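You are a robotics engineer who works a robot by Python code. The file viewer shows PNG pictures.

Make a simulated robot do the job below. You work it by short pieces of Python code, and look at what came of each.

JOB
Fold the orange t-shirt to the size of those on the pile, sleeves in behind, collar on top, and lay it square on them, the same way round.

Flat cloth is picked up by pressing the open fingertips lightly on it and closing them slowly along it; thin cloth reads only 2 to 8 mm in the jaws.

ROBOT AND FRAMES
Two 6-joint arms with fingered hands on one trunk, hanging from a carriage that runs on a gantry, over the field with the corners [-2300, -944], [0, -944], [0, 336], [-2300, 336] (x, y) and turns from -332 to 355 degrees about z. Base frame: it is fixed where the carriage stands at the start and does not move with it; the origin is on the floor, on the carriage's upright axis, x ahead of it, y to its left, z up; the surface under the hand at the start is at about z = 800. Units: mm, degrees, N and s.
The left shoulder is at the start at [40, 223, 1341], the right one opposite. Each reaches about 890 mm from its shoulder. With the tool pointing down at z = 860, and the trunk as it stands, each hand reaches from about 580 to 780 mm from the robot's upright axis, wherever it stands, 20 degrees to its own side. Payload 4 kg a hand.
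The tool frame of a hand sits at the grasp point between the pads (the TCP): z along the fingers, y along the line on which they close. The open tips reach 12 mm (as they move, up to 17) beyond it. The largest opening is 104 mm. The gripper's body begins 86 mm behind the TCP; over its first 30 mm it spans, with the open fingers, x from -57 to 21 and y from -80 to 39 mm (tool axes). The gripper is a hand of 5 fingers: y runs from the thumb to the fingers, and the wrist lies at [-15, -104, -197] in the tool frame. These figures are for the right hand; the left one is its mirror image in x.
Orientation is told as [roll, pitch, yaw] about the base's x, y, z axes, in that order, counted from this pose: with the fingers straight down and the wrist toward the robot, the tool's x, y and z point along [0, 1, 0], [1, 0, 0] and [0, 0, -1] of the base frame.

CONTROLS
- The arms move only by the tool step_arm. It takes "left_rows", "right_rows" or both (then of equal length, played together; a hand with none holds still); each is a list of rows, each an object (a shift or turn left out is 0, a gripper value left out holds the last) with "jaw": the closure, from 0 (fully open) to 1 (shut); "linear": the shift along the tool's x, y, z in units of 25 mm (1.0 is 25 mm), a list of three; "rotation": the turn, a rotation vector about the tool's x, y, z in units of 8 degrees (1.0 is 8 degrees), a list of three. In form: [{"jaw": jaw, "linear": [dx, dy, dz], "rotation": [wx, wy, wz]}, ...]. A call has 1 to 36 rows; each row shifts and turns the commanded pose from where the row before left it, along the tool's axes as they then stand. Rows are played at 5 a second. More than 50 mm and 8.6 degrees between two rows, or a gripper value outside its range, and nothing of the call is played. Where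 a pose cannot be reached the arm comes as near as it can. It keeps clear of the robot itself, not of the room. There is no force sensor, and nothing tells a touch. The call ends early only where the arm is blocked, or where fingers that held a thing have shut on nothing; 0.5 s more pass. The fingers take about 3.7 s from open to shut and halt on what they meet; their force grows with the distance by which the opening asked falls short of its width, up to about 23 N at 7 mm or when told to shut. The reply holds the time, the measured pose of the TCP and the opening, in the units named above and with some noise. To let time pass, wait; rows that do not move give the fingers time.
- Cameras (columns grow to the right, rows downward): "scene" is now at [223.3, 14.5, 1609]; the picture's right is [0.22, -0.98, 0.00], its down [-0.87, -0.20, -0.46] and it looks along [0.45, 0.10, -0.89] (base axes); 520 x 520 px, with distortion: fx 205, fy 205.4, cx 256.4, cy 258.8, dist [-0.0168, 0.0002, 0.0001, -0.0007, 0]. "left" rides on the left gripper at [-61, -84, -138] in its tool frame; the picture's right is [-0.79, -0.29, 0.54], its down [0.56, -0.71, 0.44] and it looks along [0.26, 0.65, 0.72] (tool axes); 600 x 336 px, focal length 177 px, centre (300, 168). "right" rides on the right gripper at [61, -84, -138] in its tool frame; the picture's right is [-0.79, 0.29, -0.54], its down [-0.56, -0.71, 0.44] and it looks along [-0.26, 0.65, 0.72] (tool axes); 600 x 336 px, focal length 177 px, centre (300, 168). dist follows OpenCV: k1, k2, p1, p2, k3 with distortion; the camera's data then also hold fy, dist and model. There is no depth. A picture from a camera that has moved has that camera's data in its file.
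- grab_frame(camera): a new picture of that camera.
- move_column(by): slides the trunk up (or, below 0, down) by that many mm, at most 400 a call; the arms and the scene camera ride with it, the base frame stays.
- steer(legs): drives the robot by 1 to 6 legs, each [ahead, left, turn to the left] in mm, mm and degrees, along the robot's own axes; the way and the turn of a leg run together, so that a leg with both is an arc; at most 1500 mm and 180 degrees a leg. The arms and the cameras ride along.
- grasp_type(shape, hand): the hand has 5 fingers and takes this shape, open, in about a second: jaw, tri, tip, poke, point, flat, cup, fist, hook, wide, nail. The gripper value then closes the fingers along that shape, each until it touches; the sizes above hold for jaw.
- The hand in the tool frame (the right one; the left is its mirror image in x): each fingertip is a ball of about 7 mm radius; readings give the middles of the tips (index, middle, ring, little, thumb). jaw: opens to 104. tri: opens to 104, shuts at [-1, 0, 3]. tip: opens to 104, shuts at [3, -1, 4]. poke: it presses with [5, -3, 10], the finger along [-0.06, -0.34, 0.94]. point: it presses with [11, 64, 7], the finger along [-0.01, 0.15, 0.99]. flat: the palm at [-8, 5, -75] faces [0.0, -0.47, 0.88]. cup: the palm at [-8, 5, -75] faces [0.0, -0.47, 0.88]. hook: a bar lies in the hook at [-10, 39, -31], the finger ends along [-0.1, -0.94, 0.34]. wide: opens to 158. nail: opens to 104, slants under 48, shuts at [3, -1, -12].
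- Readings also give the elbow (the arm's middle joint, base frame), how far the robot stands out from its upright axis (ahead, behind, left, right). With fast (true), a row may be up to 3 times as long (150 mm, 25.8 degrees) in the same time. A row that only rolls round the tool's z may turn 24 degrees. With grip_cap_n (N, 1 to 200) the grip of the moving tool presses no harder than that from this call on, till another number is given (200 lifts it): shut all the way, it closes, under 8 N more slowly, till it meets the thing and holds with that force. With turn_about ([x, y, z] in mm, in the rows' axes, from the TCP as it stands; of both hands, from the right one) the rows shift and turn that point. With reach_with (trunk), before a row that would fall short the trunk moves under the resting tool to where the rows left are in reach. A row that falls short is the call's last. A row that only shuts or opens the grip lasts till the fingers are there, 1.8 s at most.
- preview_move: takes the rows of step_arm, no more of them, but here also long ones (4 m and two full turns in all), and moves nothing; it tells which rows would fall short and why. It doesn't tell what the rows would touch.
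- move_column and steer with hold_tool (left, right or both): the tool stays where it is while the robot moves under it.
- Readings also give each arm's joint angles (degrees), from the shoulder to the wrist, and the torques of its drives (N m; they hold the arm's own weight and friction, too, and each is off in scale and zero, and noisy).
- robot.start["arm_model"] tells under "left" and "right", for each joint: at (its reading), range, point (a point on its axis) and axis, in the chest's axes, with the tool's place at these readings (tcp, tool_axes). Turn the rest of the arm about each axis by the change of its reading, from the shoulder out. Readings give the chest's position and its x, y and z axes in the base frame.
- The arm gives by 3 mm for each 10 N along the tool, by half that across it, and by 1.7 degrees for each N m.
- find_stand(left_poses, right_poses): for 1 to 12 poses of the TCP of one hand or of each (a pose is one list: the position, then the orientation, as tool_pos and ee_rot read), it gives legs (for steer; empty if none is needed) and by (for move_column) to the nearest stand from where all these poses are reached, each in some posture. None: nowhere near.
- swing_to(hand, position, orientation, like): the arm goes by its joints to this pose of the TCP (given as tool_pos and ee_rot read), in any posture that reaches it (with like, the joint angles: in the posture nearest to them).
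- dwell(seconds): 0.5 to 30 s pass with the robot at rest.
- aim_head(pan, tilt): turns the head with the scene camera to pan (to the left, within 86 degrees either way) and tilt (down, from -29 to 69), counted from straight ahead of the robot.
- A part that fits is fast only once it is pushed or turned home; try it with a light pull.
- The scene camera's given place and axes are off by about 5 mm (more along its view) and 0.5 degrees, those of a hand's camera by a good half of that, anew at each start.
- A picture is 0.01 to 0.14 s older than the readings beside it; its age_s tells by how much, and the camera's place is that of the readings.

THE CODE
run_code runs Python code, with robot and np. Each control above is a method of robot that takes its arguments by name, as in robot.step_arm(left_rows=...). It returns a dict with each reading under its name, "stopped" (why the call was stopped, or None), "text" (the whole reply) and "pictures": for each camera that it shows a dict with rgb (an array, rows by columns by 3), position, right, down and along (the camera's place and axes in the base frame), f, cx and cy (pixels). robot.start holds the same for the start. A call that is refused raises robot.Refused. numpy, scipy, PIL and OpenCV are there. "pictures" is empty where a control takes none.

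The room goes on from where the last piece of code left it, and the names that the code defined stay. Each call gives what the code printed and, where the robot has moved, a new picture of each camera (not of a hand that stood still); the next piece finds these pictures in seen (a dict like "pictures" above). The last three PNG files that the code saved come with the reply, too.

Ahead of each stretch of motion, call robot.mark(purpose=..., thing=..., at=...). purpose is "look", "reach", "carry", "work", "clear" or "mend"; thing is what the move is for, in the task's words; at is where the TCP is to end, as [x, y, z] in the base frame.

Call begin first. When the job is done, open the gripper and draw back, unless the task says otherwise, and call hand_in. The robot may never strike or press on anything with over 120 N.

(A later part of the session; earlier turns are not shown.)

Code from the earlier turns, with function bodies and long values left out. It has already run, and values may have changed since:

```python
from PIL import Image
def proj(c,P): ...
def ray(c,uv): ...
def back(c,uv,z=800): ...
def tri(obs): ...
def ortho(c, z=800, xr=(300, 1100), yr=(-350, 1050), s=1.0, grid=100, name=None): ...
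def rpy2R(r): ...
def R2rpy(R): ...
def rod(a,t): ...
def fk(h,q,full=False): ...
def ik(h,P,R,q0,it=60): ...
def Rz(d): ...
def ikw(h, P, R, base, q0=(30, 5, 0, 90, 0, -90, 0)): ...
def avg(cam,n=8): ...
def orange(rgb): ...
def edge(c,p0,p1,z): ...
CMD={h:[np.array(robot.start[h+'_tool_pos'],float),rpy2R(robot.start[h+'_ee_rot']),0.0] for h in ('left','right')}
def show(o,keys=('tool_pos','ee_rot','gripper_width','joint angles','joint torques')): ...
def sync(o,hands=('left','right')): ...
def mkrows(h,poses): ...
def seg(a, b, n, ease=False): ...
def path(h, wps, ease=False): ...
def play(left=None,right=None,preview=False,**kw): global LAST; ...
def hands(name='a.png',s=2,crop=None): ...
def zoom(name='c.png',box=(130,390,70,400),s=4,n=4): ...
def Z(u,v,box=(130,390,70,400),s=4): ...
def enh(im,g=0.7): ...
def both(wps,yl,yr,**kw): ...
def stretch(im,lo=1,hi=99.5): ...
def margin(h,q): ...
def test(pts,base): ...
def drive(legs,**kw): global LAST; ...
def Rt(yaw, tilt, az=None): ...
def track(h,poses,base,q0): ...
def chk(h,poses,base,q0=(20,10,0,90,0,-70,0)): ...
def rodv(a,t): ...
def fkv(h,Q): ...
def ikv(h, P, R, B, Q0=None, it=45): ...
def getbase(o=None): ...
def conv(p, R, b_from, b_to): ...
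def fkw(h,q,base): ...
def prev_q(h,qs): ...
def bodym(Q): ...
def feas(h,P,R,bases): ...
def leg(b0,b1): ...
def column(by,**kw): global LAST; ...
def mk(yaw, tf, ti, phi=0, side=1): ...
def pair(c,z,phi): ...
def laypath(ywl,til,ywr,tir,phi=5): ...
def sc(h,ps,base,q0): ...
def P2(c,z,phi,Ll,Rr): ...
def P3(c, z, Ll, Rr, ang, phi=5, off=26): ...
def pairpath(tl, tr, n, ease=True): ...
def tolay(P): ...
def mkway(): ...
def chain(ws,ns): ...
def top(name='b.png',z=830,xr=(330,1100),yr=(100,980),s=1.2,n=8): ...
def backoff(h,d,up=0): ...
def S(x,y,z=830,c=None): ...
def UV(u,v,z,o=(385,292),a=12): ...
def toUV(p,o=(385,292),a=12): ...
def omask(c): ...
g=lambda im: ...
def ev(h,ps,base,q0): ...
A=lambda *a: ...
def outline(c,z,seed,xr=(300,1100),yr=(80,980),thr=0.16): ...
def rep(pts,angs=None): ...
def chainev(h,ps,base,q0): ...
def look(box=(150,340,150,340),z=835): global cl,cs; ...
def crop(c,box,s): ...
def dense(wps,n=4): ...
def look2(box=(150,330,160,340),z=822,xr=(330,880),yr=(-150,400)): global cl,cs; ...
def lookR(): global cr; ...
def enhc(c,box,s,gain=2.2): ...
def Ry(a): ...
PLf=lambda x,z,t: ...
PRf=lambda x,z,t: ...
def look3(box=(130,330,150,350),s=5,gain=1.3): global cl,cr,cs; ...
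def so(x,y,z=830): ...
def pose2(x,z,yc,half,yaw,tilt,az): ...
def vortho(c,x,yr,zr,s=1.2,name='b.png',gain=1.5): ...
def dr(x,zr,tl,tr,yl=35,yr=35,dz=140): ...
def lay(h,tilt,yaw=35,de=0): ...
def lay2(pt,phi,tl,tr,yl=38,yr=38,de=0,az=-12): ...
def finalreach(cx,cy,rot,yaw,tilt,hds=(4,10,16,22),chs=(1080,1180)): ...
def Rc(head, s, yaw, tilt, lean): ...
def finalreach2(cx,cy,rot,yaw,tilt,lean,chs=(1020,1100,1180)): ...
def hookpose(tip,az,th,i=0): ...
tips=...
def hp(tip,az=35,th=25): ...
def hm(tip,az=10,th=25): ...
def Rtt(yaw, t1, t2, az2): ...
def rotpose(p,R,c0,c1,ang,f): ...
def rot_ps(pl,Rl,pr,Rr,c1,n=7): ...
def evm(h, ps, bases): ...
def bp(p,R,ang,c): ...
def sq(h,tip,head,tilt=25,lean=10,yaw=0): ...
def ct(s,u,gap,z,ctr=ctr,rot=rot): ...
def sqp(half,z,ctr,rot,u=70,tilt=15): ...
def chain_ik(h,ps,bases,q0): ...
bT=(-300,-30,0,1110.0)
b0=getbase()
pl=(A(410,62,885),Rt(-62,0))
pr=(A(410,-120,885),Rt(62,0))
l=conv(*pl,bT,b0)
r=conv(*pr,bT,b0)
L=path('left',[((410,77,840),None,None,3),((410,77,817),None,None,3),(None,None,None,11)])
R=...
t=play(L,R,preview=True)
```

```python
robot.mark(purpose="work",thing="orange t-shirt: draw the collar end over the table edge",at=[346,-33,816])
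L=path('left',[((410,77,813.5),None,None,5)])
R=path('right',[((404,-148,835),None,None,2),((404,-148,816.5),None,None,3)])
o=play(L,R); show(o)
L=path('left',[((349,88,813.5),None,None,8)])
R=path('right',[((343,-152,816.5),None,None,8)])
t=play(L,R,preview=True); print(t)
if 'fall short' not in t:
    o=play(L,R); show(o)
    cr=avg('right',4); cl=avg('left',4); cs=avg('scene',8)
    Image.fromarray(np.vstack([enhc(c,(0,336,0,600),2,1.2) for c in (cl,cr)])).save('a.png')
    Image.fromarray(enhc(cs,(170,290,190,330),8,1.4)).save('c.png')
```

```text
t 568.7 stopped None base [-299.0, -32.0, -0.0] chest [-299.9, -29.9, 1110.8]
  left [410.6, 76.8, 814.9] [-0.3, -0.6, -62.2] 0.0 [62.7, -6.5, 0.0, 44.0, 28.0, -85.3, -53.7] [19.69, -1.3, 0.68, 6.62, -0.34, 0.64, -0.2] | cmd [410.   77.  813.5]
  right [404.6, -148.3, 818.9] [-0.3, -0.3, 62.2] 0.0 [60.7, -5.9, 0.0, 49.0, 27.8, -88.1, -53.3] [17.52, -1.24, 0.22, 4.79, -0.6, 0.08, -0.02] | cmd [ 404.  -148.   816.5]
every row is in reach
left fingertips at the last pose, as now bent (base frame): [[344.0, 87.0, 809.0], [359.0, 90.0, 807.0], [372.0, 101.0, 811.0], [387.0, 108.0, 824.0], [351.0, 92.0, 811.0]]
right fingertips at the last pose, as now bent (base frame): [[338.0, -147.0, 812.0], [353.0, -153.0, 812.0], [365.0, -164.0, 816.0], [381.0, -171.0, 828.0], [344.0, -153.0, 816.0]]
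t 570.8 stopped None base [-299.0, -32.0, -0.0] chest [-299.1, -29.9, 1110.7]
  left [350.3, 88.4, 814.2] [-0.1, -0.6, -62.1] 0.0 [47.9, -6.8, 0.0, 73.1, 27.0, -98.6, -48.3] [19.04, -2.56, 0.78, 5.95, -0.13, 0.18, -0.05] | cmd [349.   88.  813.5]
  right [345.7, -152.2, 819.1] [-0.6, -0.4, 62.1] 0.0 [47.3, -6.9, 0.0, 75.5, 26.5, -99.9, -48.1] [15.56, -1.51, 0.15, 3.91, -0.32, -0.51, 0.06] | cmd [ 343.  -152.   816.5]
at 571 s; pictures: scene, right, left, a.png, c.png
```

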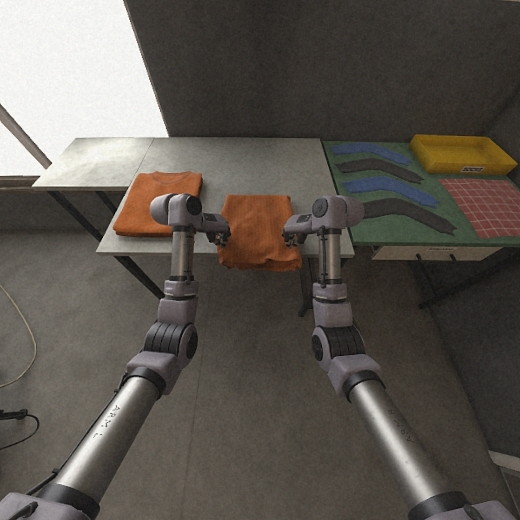

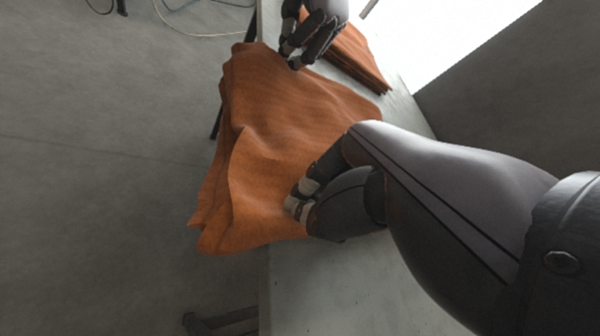

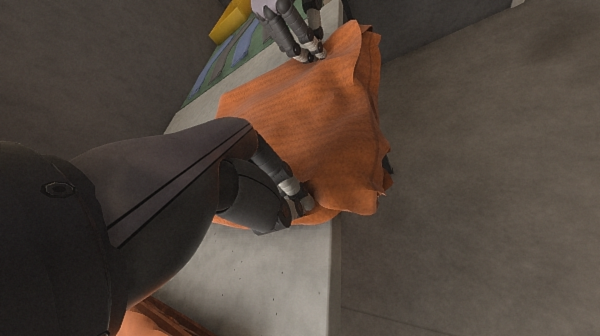

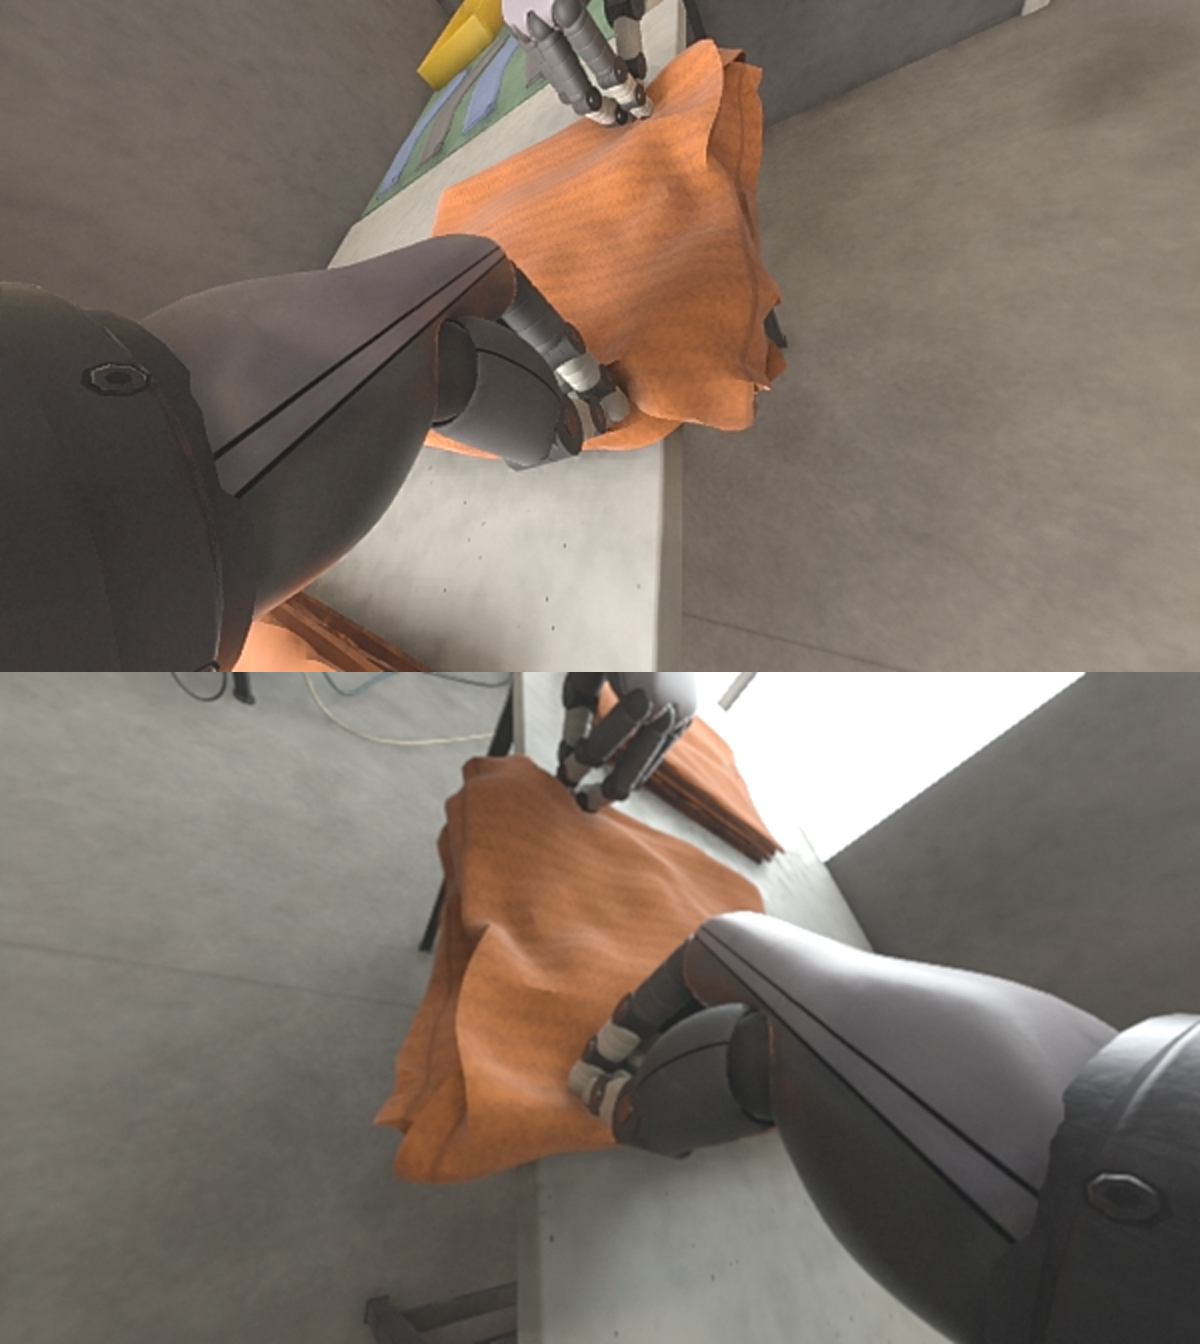

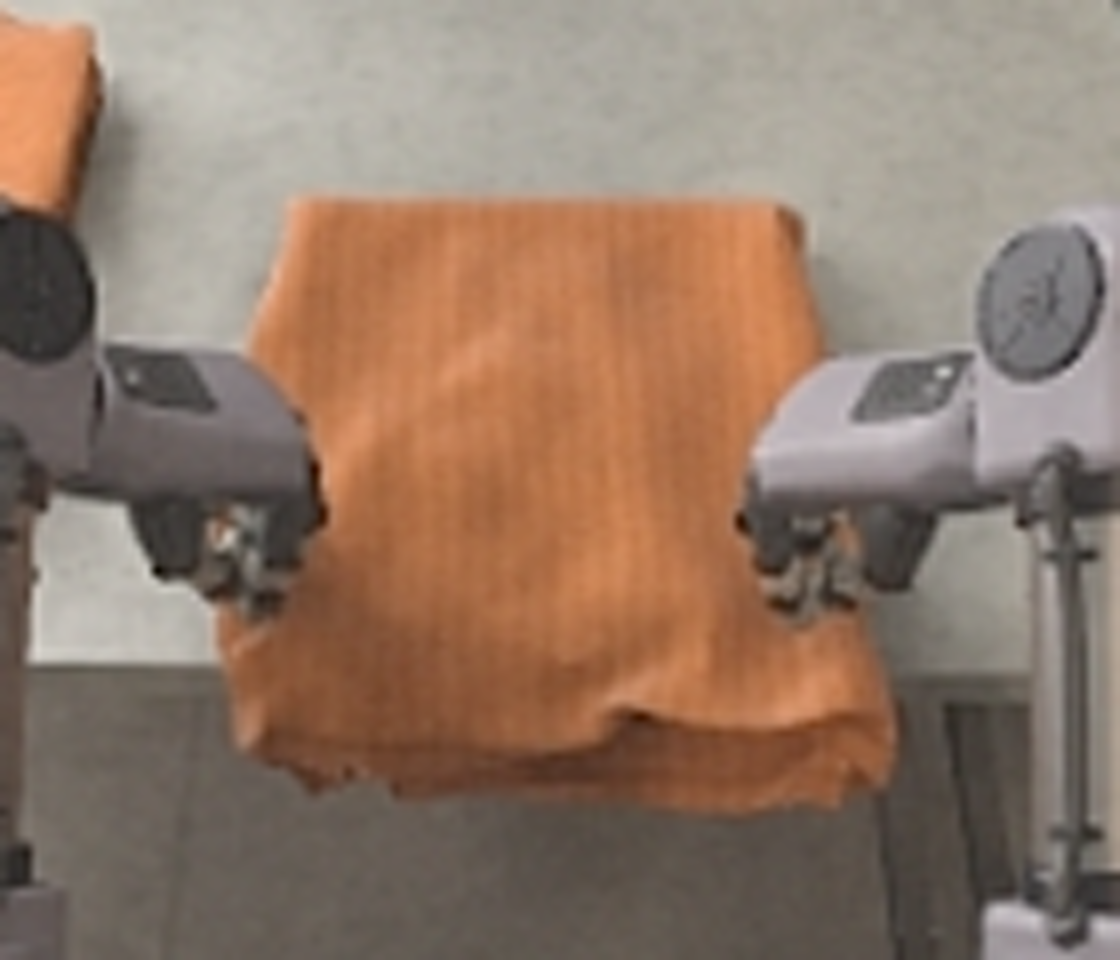

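```python
robot.mark(purpose="reach",thing="orange t-shirt: clamp all layers at the shoulders",at=[310,62,810])
LE=65; cy=-39
def both(x,u,z,tilt,jaw,n,lean=None,cy_=None):
    le=LE if lean is None else lean; c=cy if cy_ is None else cy_
    return ((x,c+u,z),Rc(0,1,0,tilt,le),jaw,n),((x,c-u,z),Rc(0,-1,0,tilt,le),jaw,n)
L=path('left',[((349,92,850),None,0.9,3),((310,135,860),Rt(-64,38),0.5,6),((285,140,825),Rt(-65,70),0.15,6),((285,128,785),Rt(-65,86),0.0,5)])
R=path('right',[((343,-156,853),None,0.9,3),((310,-210,860),Rt(64,38),0.5,6),((285,-218,825),Rt(65,70),0.15,6),((285,-206,785),Rt(65,86),0.0,5)])
t=play(L,R,preview=True); print(t)
if 'fall short' not in t:
    o=play(L,R); show(o)
    for h in ('left','right'): print(h,np.round(tips(o,h),1).tolist())
    cr=avg('right',4); cl=avg('left',4); cs=avg('scene',8)
    Image.fromarray(np.vstack([enhc(c,(0,336,0,600),2,1.2) for c in (cl,cr)])).save('a.png')
    Image.fromarray(enhc(cs,(170,310,170,350),6,1.4)).save('c.png')
```

```text
every row is in reach
left fingertips at the last pose, as now bent (base frame): [[281.0, 124.0, 782.0], [296.0, 128.0, 788.0], [309.0, 139.0, 783.0], [318.0, 158.0, 785.0], [289.0, 130.0, 782.0]]
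right fingertips at the last pose, as now bent (base frame): [[281.0, -200.0, 788.0], [295.0, -206.0, 789.0], [308.0, -217.0, 784.0], [318.0, -235.0, 786.0], [286.0, -207.0, 785.0]]
t 575.6 stopped None base [-299.0, -32.0, -0.0] chest [-300.6, -29.9, 1110.6]
  left [284.2, 128.7, 783.6] [-0.8, -86.0, -64.0] 88.8 [29.0, 16.6, 0.0, 47.4, 140.1, -85.3, -107.7] [15.91, 3.87, 0.95, 7.41, 1.25, 0.03, -0.04] | cmd [285. 128. 785.]
  right [284.5, -206.4, 784.1] [-1.9, -86.0, 66.9] 89.1 [30.7, 18.0, 0.0, 44.0, 140.6, -87.9, -107.8] [14.78, 5.01, 0.15, 6.17, 1.3, -0.26, 0.1] | cmd [ 285. -206.  785.]
left [[278.1, 117.5, 833.1], [296.2, 126.5, 833.1], [313.8, 137.6, 833.7], [327.7, 161.2, 831.5], [284.5, 129.9, 732.2]]
right [[278.6, -195.5, 834.8], [297.0, -204.0, 833.7], [313.5, -215.8, 834.3], [327.4, -238.5, 831.0], [284.6, -207.0, 732.2]]
at 576 s; pictures: scene, right, left, a.png, c.png
```

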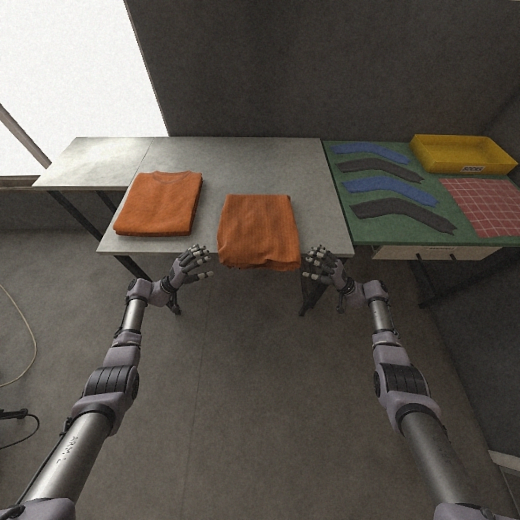

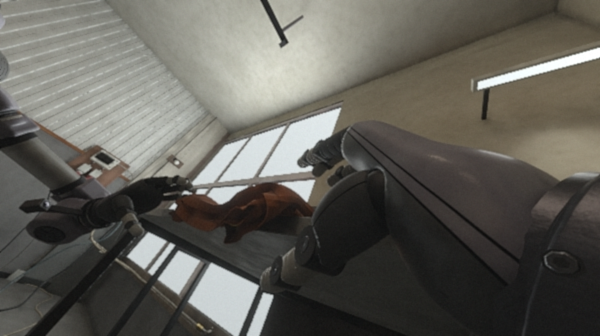

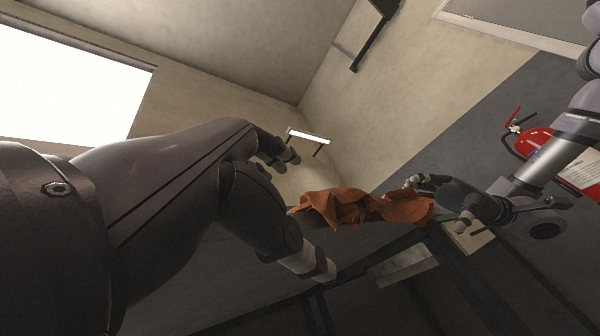

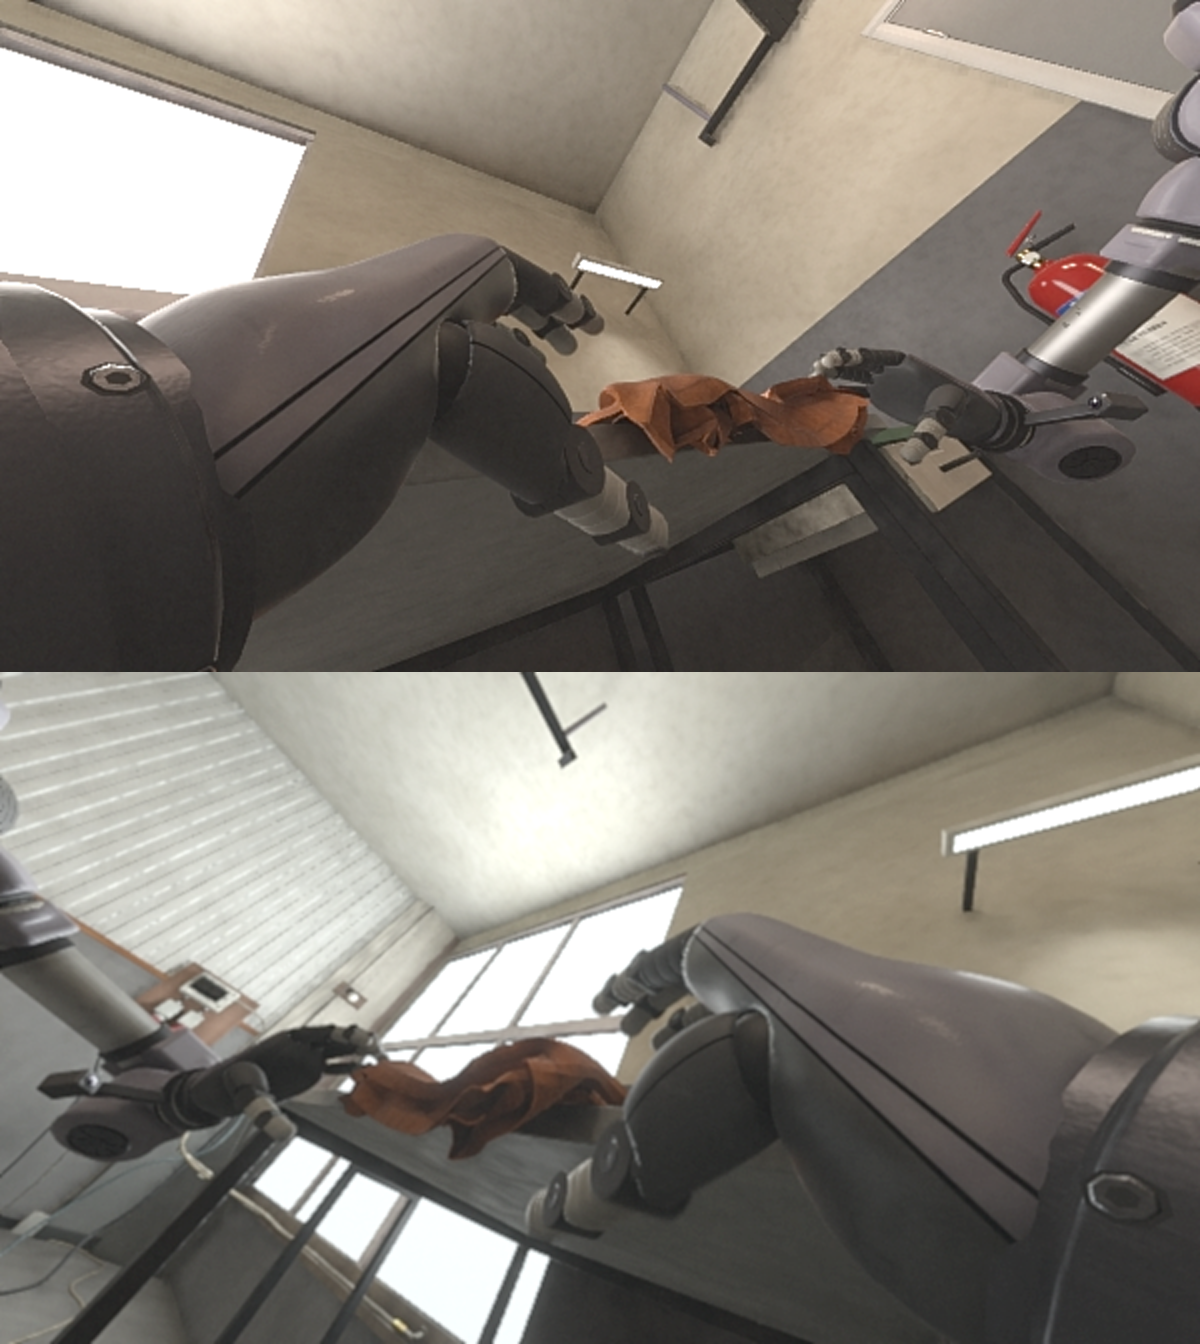

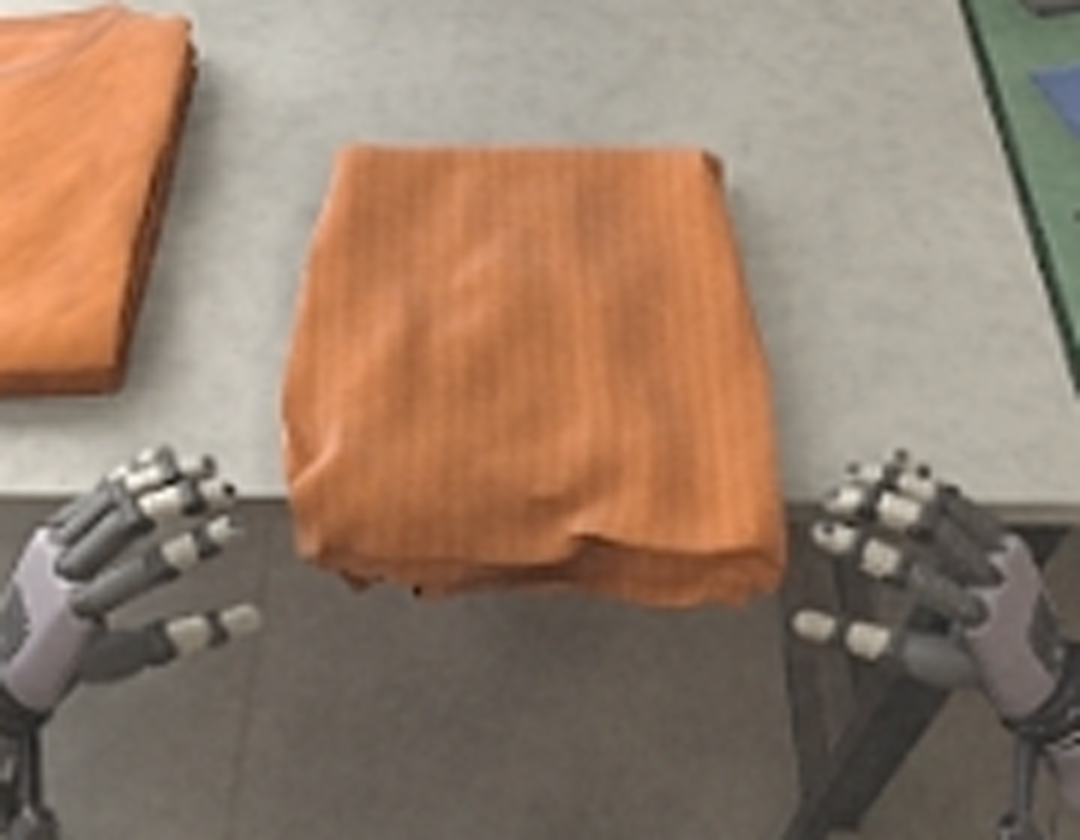

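```python
cr=avg('right',10); cl=avg('left',10)
Image.fromarray(np.vstack([enhc(cl,(165,255,270,450),7,2.0),enhc(cr,(165,255,150,330),7,2.0)])).save('a.png')
Image.fromarray(np.vstack([vortho(c,320,(-260,180),(720,870),2.8) for c in (cl,cr)])).save('b.png')
ortho(cs,812,(240,660),(-230,160),2.5,50,'c.png');
print(cl['position'],cr['position'])
```

```text
Traceback (most recent call last):
  File "code251", line 3, in <module>
    Image.fromarray(np.vstack([vortho(c,320,(-260,180),(720,870),2.8) for c in (cl,cr)])).save('b.png')
    ~~~~~~~~~~~~~~~^^^^^^^^^^^^^^^^^^^^^^^^^^^^^^^^^^^^^^^^^^^^^^^^^^^^^^^^^^^^^^^^^^^^^^
TypeError: Cannot handle this data type: (1, 1), |O
at 578 s; pictures: a.png, b.png
```

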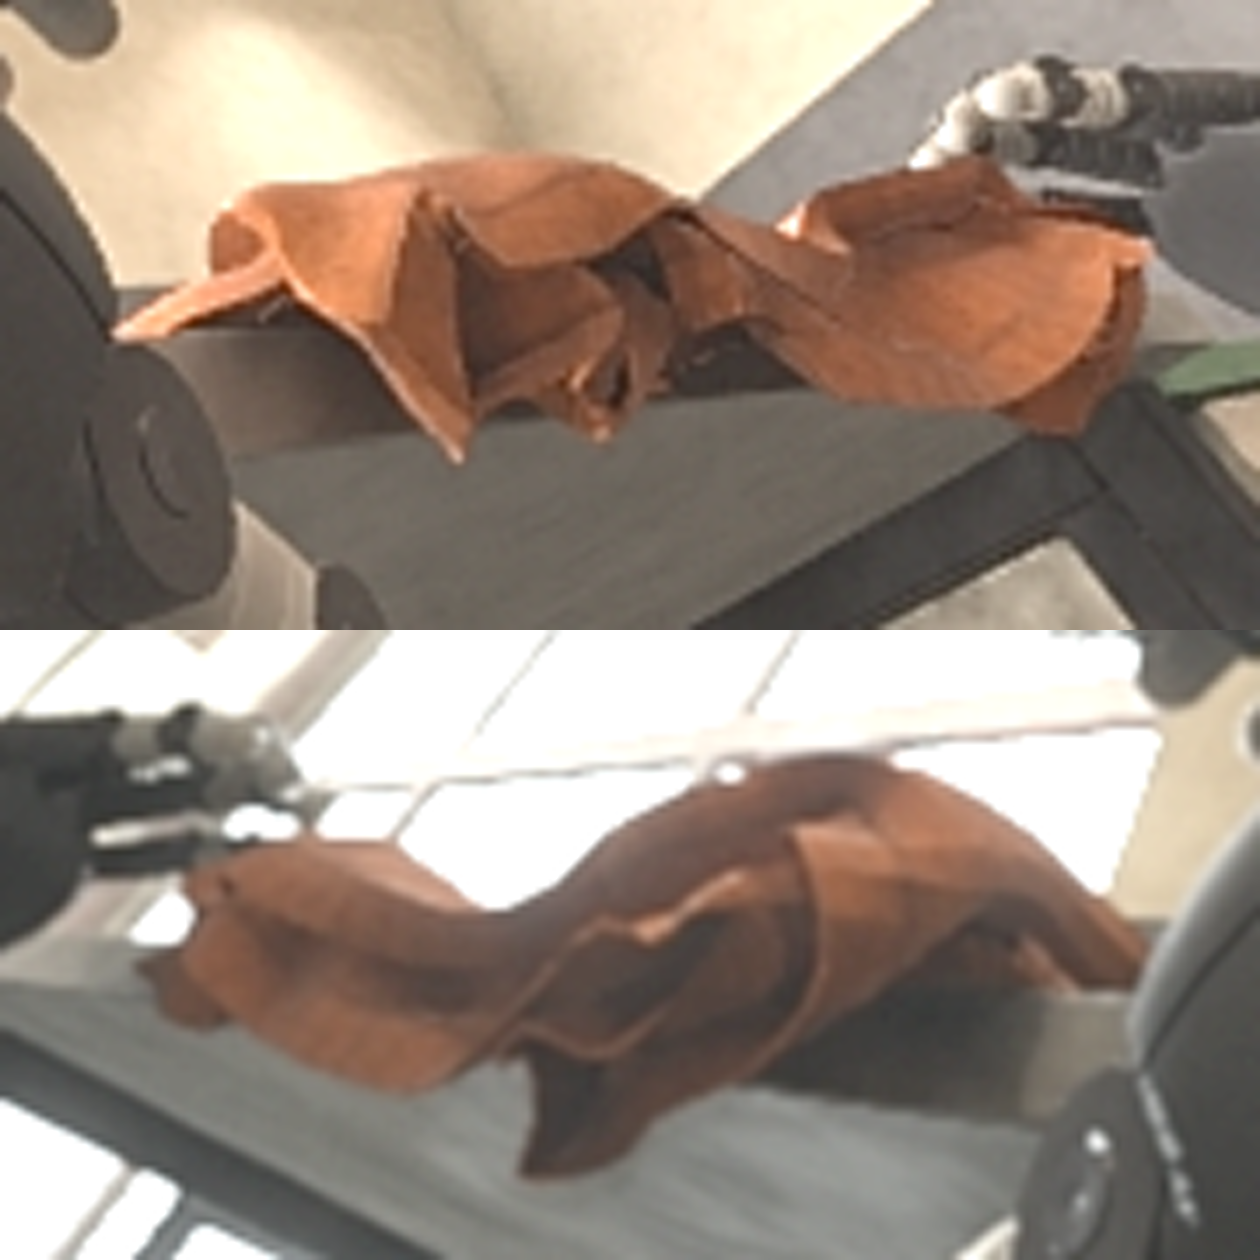

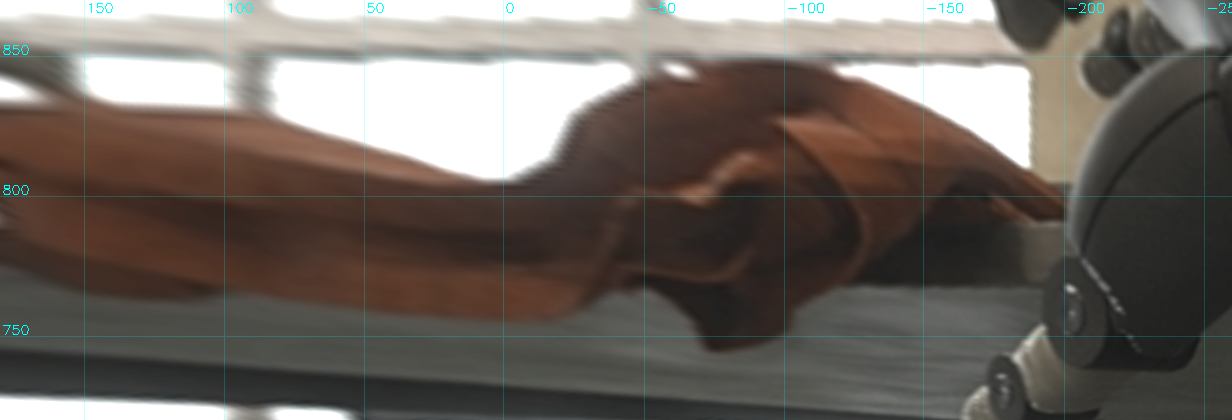

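```python
LE=58
def bpath(ws):
    l=[];r=[]
    for w in ws:
        a,b=both(*w); l.append(a); r.append(b)
    return path('left',l),path('right',r)
L,R=bpath([(303,140,797,87,0.0,3),(306.5,100,797,88,0.0,4),(306.5,100,803,88,0.55,10)])
t=play(L,R,preview=True); print(t)
if 'fall short' not in t:
    o=play(L,R); show(o)
    for h in ('left','right'): print(h,np.round(tips(o,h),1).tolist())
    cr=avg('right',8); cl=avg('left',8); cs=avg('scene',8)
    Image.fromarray(np.vstack([enhc(cl,(140,260,230,440),6,2.0),enhc(cr,(140,260,160,370),6,2.0)])).save('a.png')
    Image.fromarray(enhc(cs,(170,310,170,350),6,1.4)).save('c.png')
```

```text
every row is in reach
left fingertips at the last pose, as now bent (base frame): [[300.0, 53.0, 859.0], [319.0, 64.0, 860.0], [335.0, 77.0, 859.0], [345.0, 106.0, 854.0], [305.0, 60.0, 741.0]]
right fingertips at the last pose, as now bent (base frame): [[300.0, -131.0, 859.0], [318.0, -141.0, 862.0], [334.0, -155.0, 860.0], [344.0, -182.0, 854.0], [304.0, -138.0, 743.0]]
t 587.6 stopped None base [-299.0, -32.0, -0.0] chest [-300.3, -29.9, 1110.6]
  left [305.8, 61.4, 800.7] [-64.7, -87.9, 6.7] 36.0 [25.3, 9.1, 0.0, 56.6, 140.1, -72.5, -111.6] [16.06, 0.88, 0.62, 7.61, 1.29, -0.16, -0.1] | cmd [306.5  61.  803. ]
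  right [306.0, -139.3, 801.8] [60.6, -87.7, -2.7] 46.5 [25.5, 10.9, 0.0, 56.3, 141.2, -73.1, -110.7] [14.74, 2.42, 0.25, 6.43, 1.37, -0.45, 0.02] | cmd [ 306.5 -139.   803. ]
left [[302.7, 54.7, 824.3], [316.7, 64.4, 827.3], [331.1, 75.7, 824.5], [340.8, 97.6, 823.9], [304.1, 60.0, 782.6]]
right [[302.6, -132.4, 832.1], [317.8, -140.9, 832.0], [331.6, -154.2, 830.3], [343.2, -176.3, 831.0], [306.9, -136.7, 770.9]]
at 588 s; pictures: scene, right, left, a.png, c.png
```

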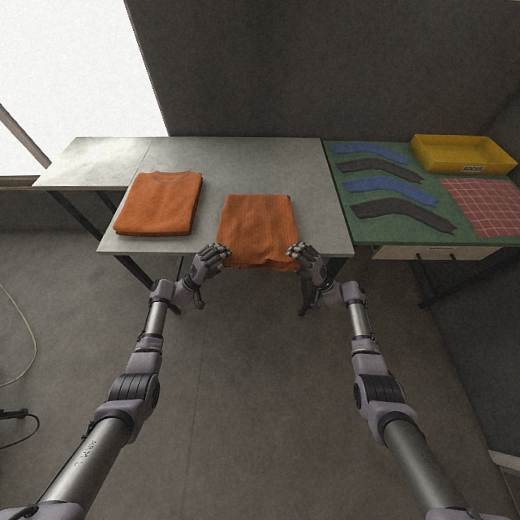

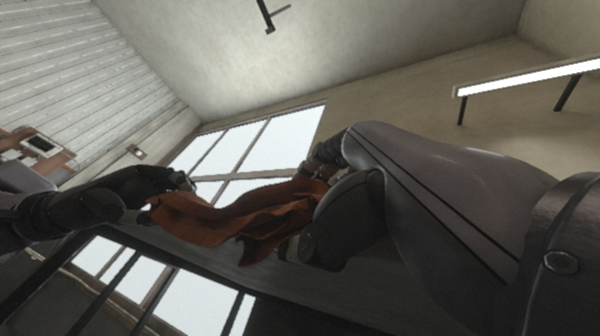

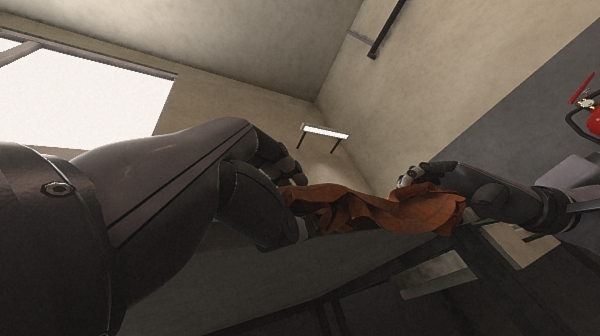

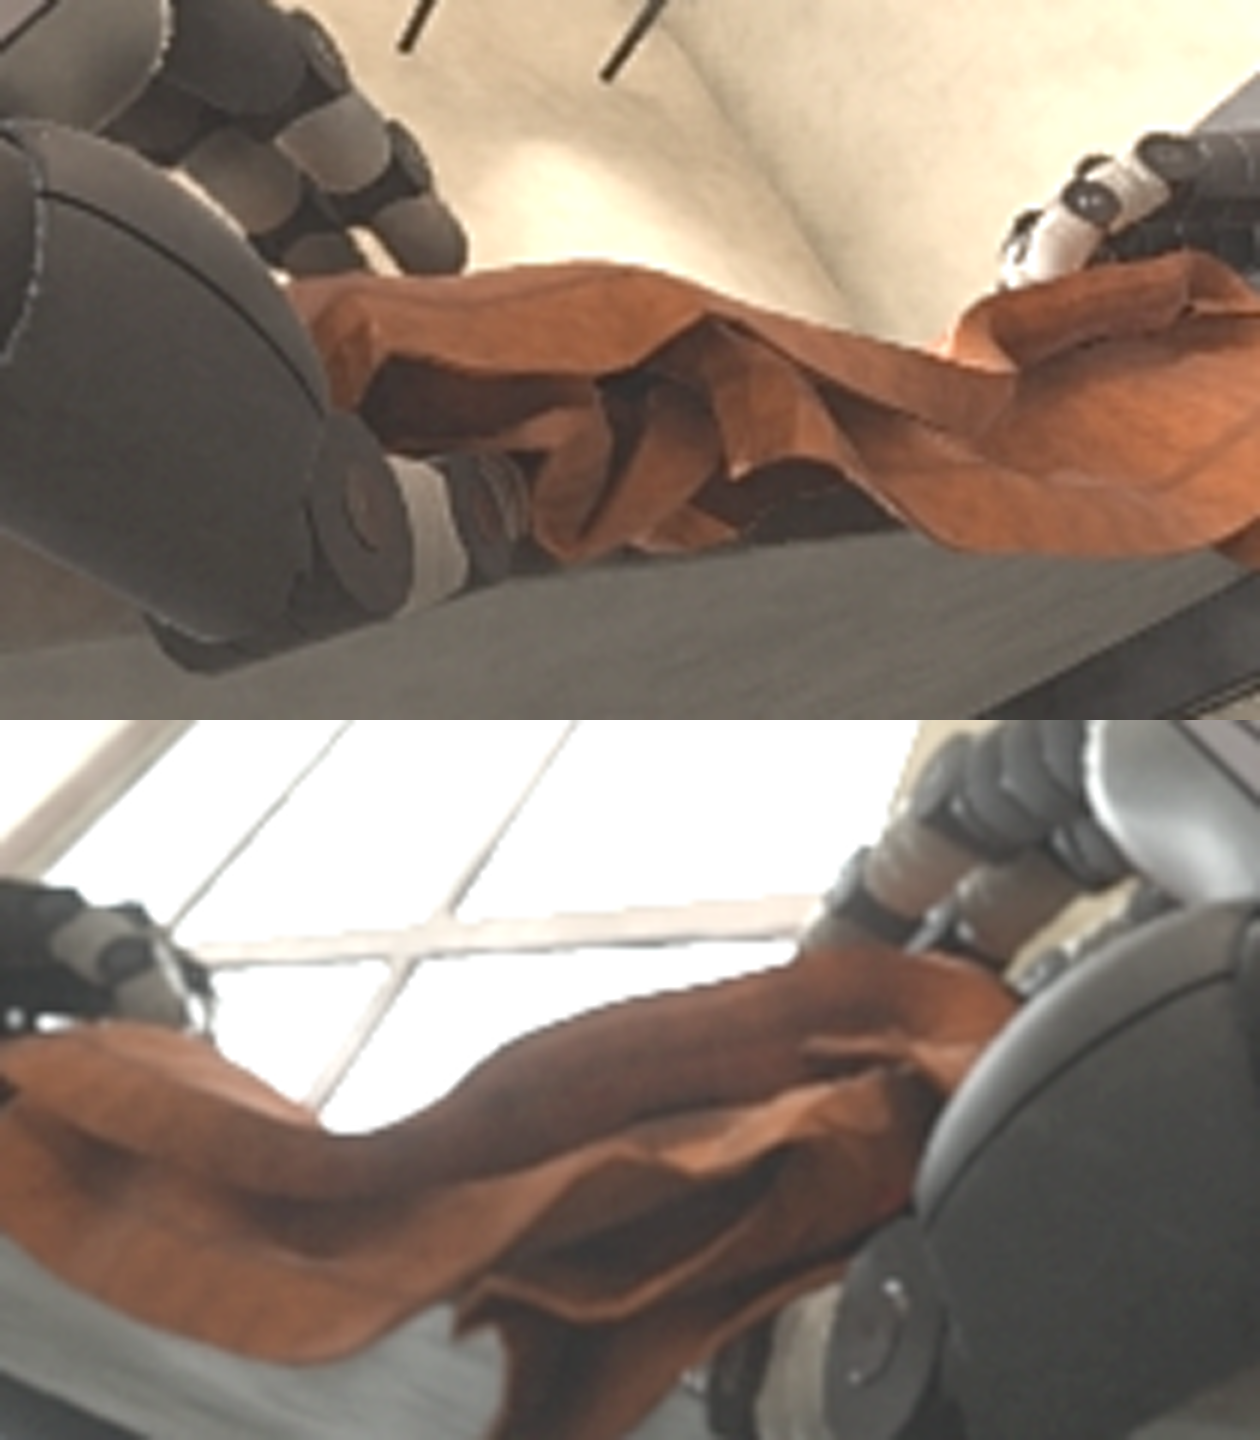

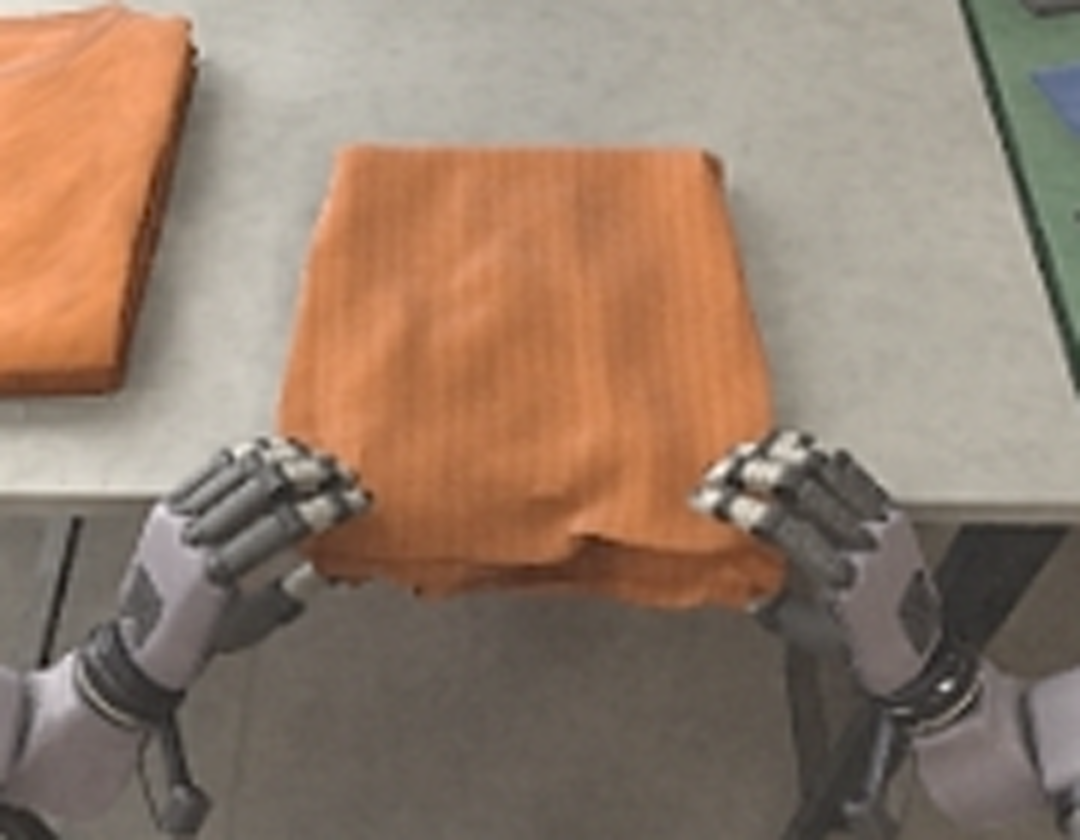

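```python
L,R=bpath([(308,100,810,88,0.85,6),(308,100,811,88,1.0,3),(308,100,811,88,1.0,3)])
t=play(L,R,preview=True); print(t)
if 'fall short' not in t:
    o=play(L,R); show(o)
    for h in ('left','right'): print(h,np.round(tips(o,h),1).tolist())
    cr=avg('right',8); cl=avg('left',8); cs=avg('scene',8)
    Image.fromarray(np.vstack([enhc(cl,(140,260,230,440),6,2.0),enhc(cr,(140,260,160,370),6,2.0)])).save('a.png')
    Image.fromarray(enhc(cs,(170,310,170,350),6,1.4)).save('c.png')
```

```text
every row is in reach
left fingertips at the last pose, as now bent (base frame): [[304.0, 54.0, 834.0], [319.0, 64.0, 833.0], [333.0, 76.0, 828.0], [342.0, 97.0, 829.0], [308.0, 60.0, 790.0]]
right fingertips at the last pose, as now bent (base frame): [[304.0, -132.0, 841.0], [319.0, -141.0, 841.0], [333.0, -155.0, 839.0], [345.0, -176.0, 840.0], [308.0, -137.0, 779.0]]
t 591.2 stopped None base [-299.0, -32.0, -0.0] chest [-300.2, -29.9, 1110.6]
  left [307.4, 61.6, 809.3] [-65.3, -88.0, 7.3] 8.6 [24.9, 9.3, 0.0, 58.8, 139.9, -71.1, -110.3] [15.51, 1.11, 0.63, 7.22, 1.13, -0.08, -0.07] | cmd [308.  61. 811.]
  right [307.8, -139.4, 810.1] [60.8, -87.7, -2.9] 11.6 [25.2, 11.1, 0.0, 58.3, 141.0, -71.8, -109.5] [14.4, 2.36, 0.22, 6.51, 1.24, -0.42, 0.04] | cmd [ 308. -139.  811.]
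left [[304.1, 54.5, 820.7], [318.8, 63.9, 822.2], [331.4, 74.5, 817.4], [339.8, 95.5, 815.5], [307.5, 61.3, 806.6]]
right [[305.0, -132.6, 824.0], [319.4, -141.4, 824.5], [332.0, -153.3, 819.5], [340.2, -173.9, 817.4], [306.9, -139.6, 807.5]]
at 591 s; pictures: scene, right, left, a.png, c.png
```

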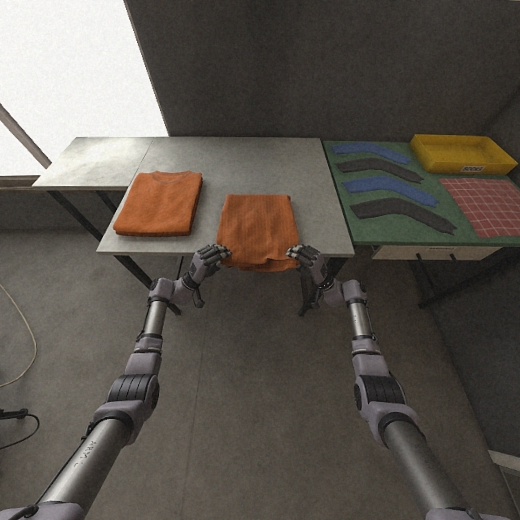

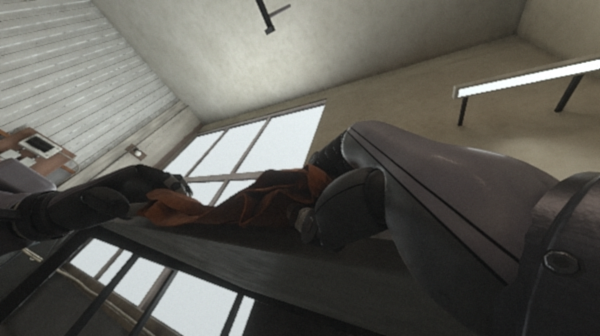

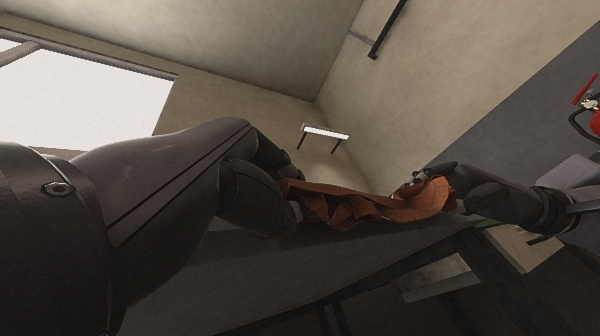

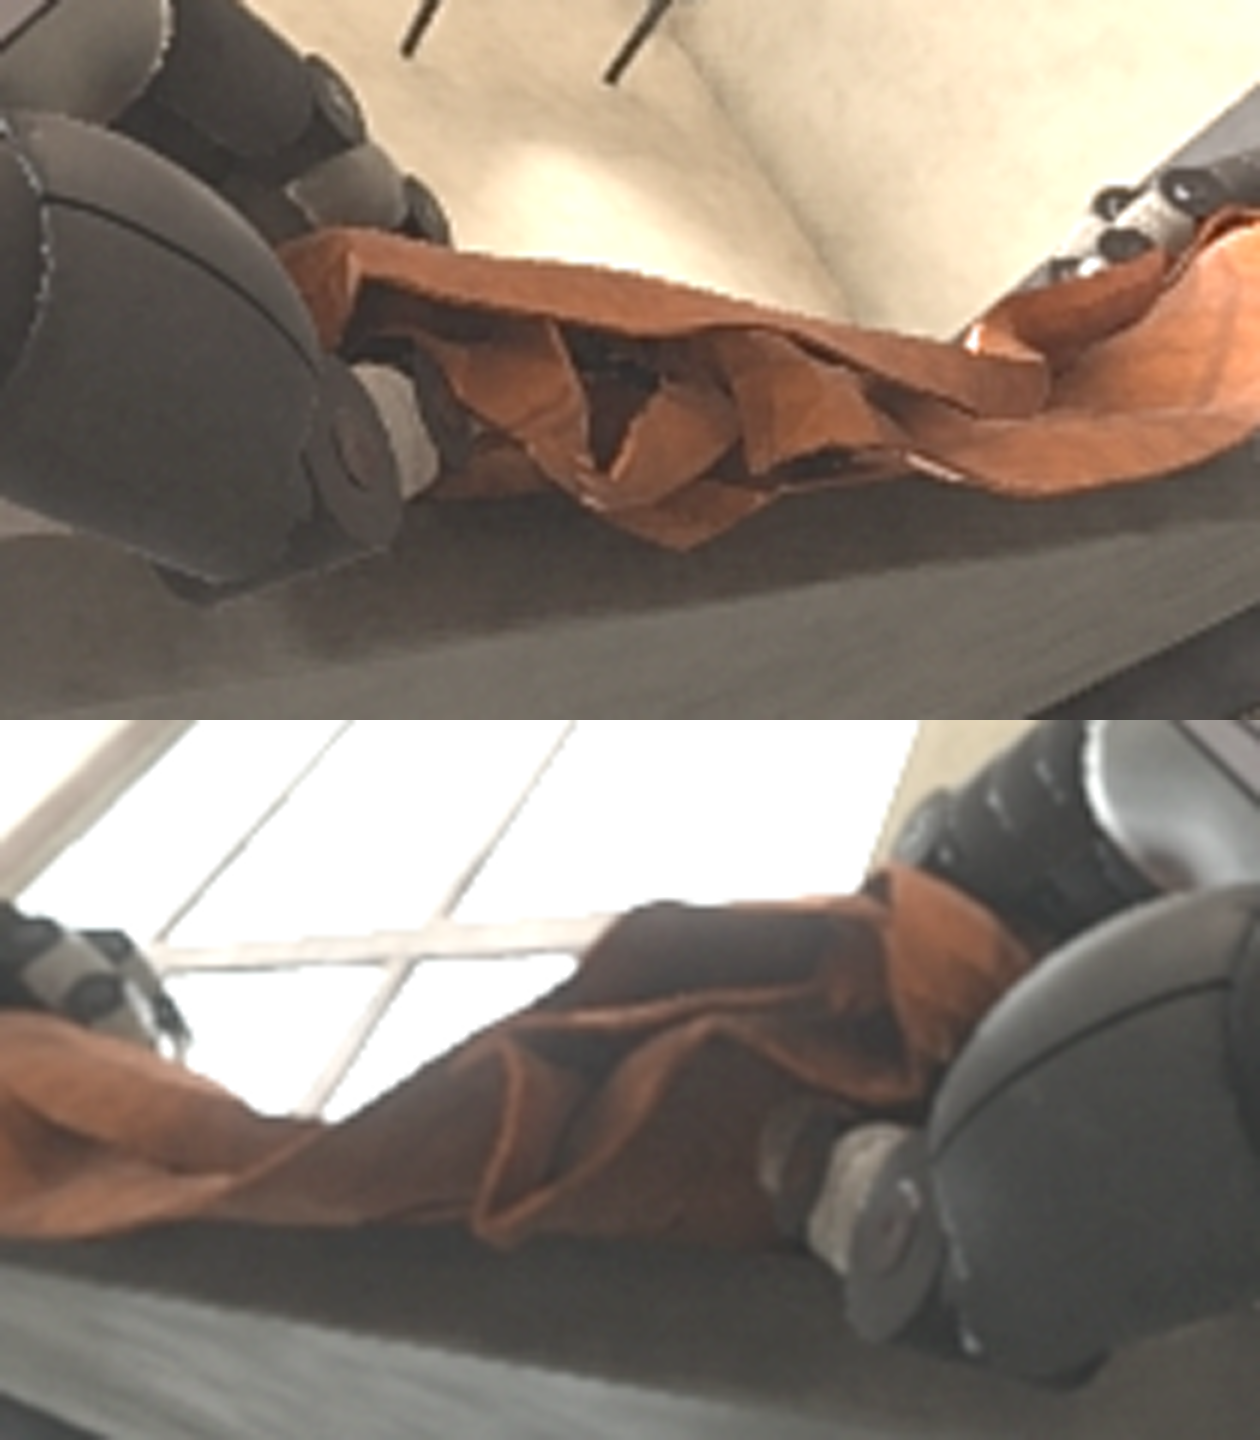

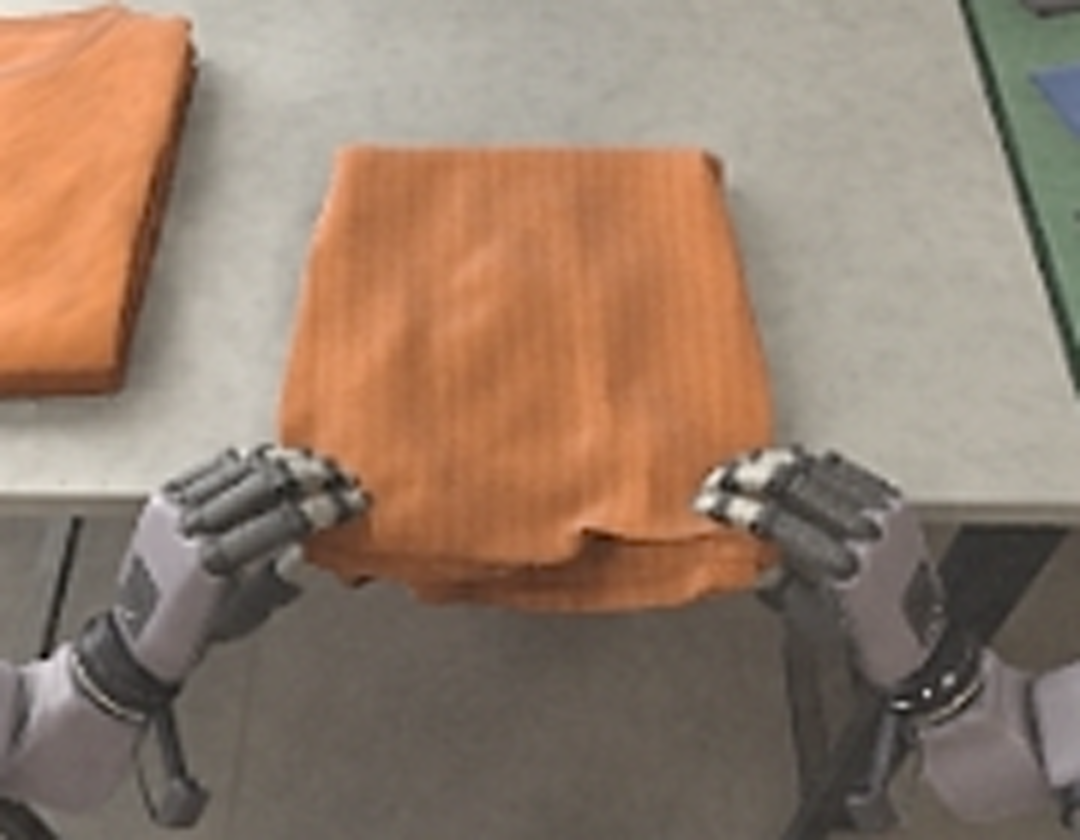

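```python
robot.mark(purpose="carry",thing="orange t-shirt: lift the bundle by its collar end",at=[335,-39,905])
L,R=bpath([(307,100,835,86,1.0,3),(335,101,905,66,1.0,6)])
t=play(L,R,preview=True); print(t)
if 'fall short' not in t:
    o=play(L,R); show(o)
    cr=avg('right',8); cl=avg('left',8); cs=avg('scene',8)
    Image.fromarray(np.vstack([enhc(cl,(140,300,220,440),5,1.8),enhc(cr,(140,300,160,380),5,1.8)])).save('a.png')
    Image.fromarray(enhc(cs,(170,310,170,350),6,1.4)).save('c.png')
```

```text
every row is in reach
left fingertips at the last pose, as now bent (base frame): [[336.0, 56.0, 916.0], [350.0, 65.0, 911.0], [360.0, 76.0, 902.0], [367.0, 97.0, 898.0], [333.0, 62.0, 901.0]]
right fingertips at the last pose, as now bent (base frame): [[337.0, -133.0, 918.0], [350.0, -142.0, 913.0], [360.0, -153.0, 904.0], [367.0, -174.0, 899.0], [332.0, -140.0, 902.0]]
t 593.7 stopped None base [-299.0, -32.0, -0.0] chest [-300.5, -29.7, 1110.6]
  left [334.7, 62.6, 903.1] [-58.0, -66.1, 0.3] 5.6 [20.7, 8.5, 0.0, 93.4, 105.9, -42.3, -56.3] [15.27, 0.31, 0.8, 8.47, 0.9, 0.56, -0.15] | cmd [335.  62. 905.]
  right [334.3, -139.9, 904.2] [57.8, -66.0, 0.2] 10.9 [21.0, 11.3, 0.0, 92.8, 109.1, -42.7, -56.8] [14.95, 2.9, 0.28, 7.09, 0.92, 0.08, 0.01] | cmd [ 335. -140.  905.]
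at 594 s; pictures: scene, right, left, a.png, c.png
```

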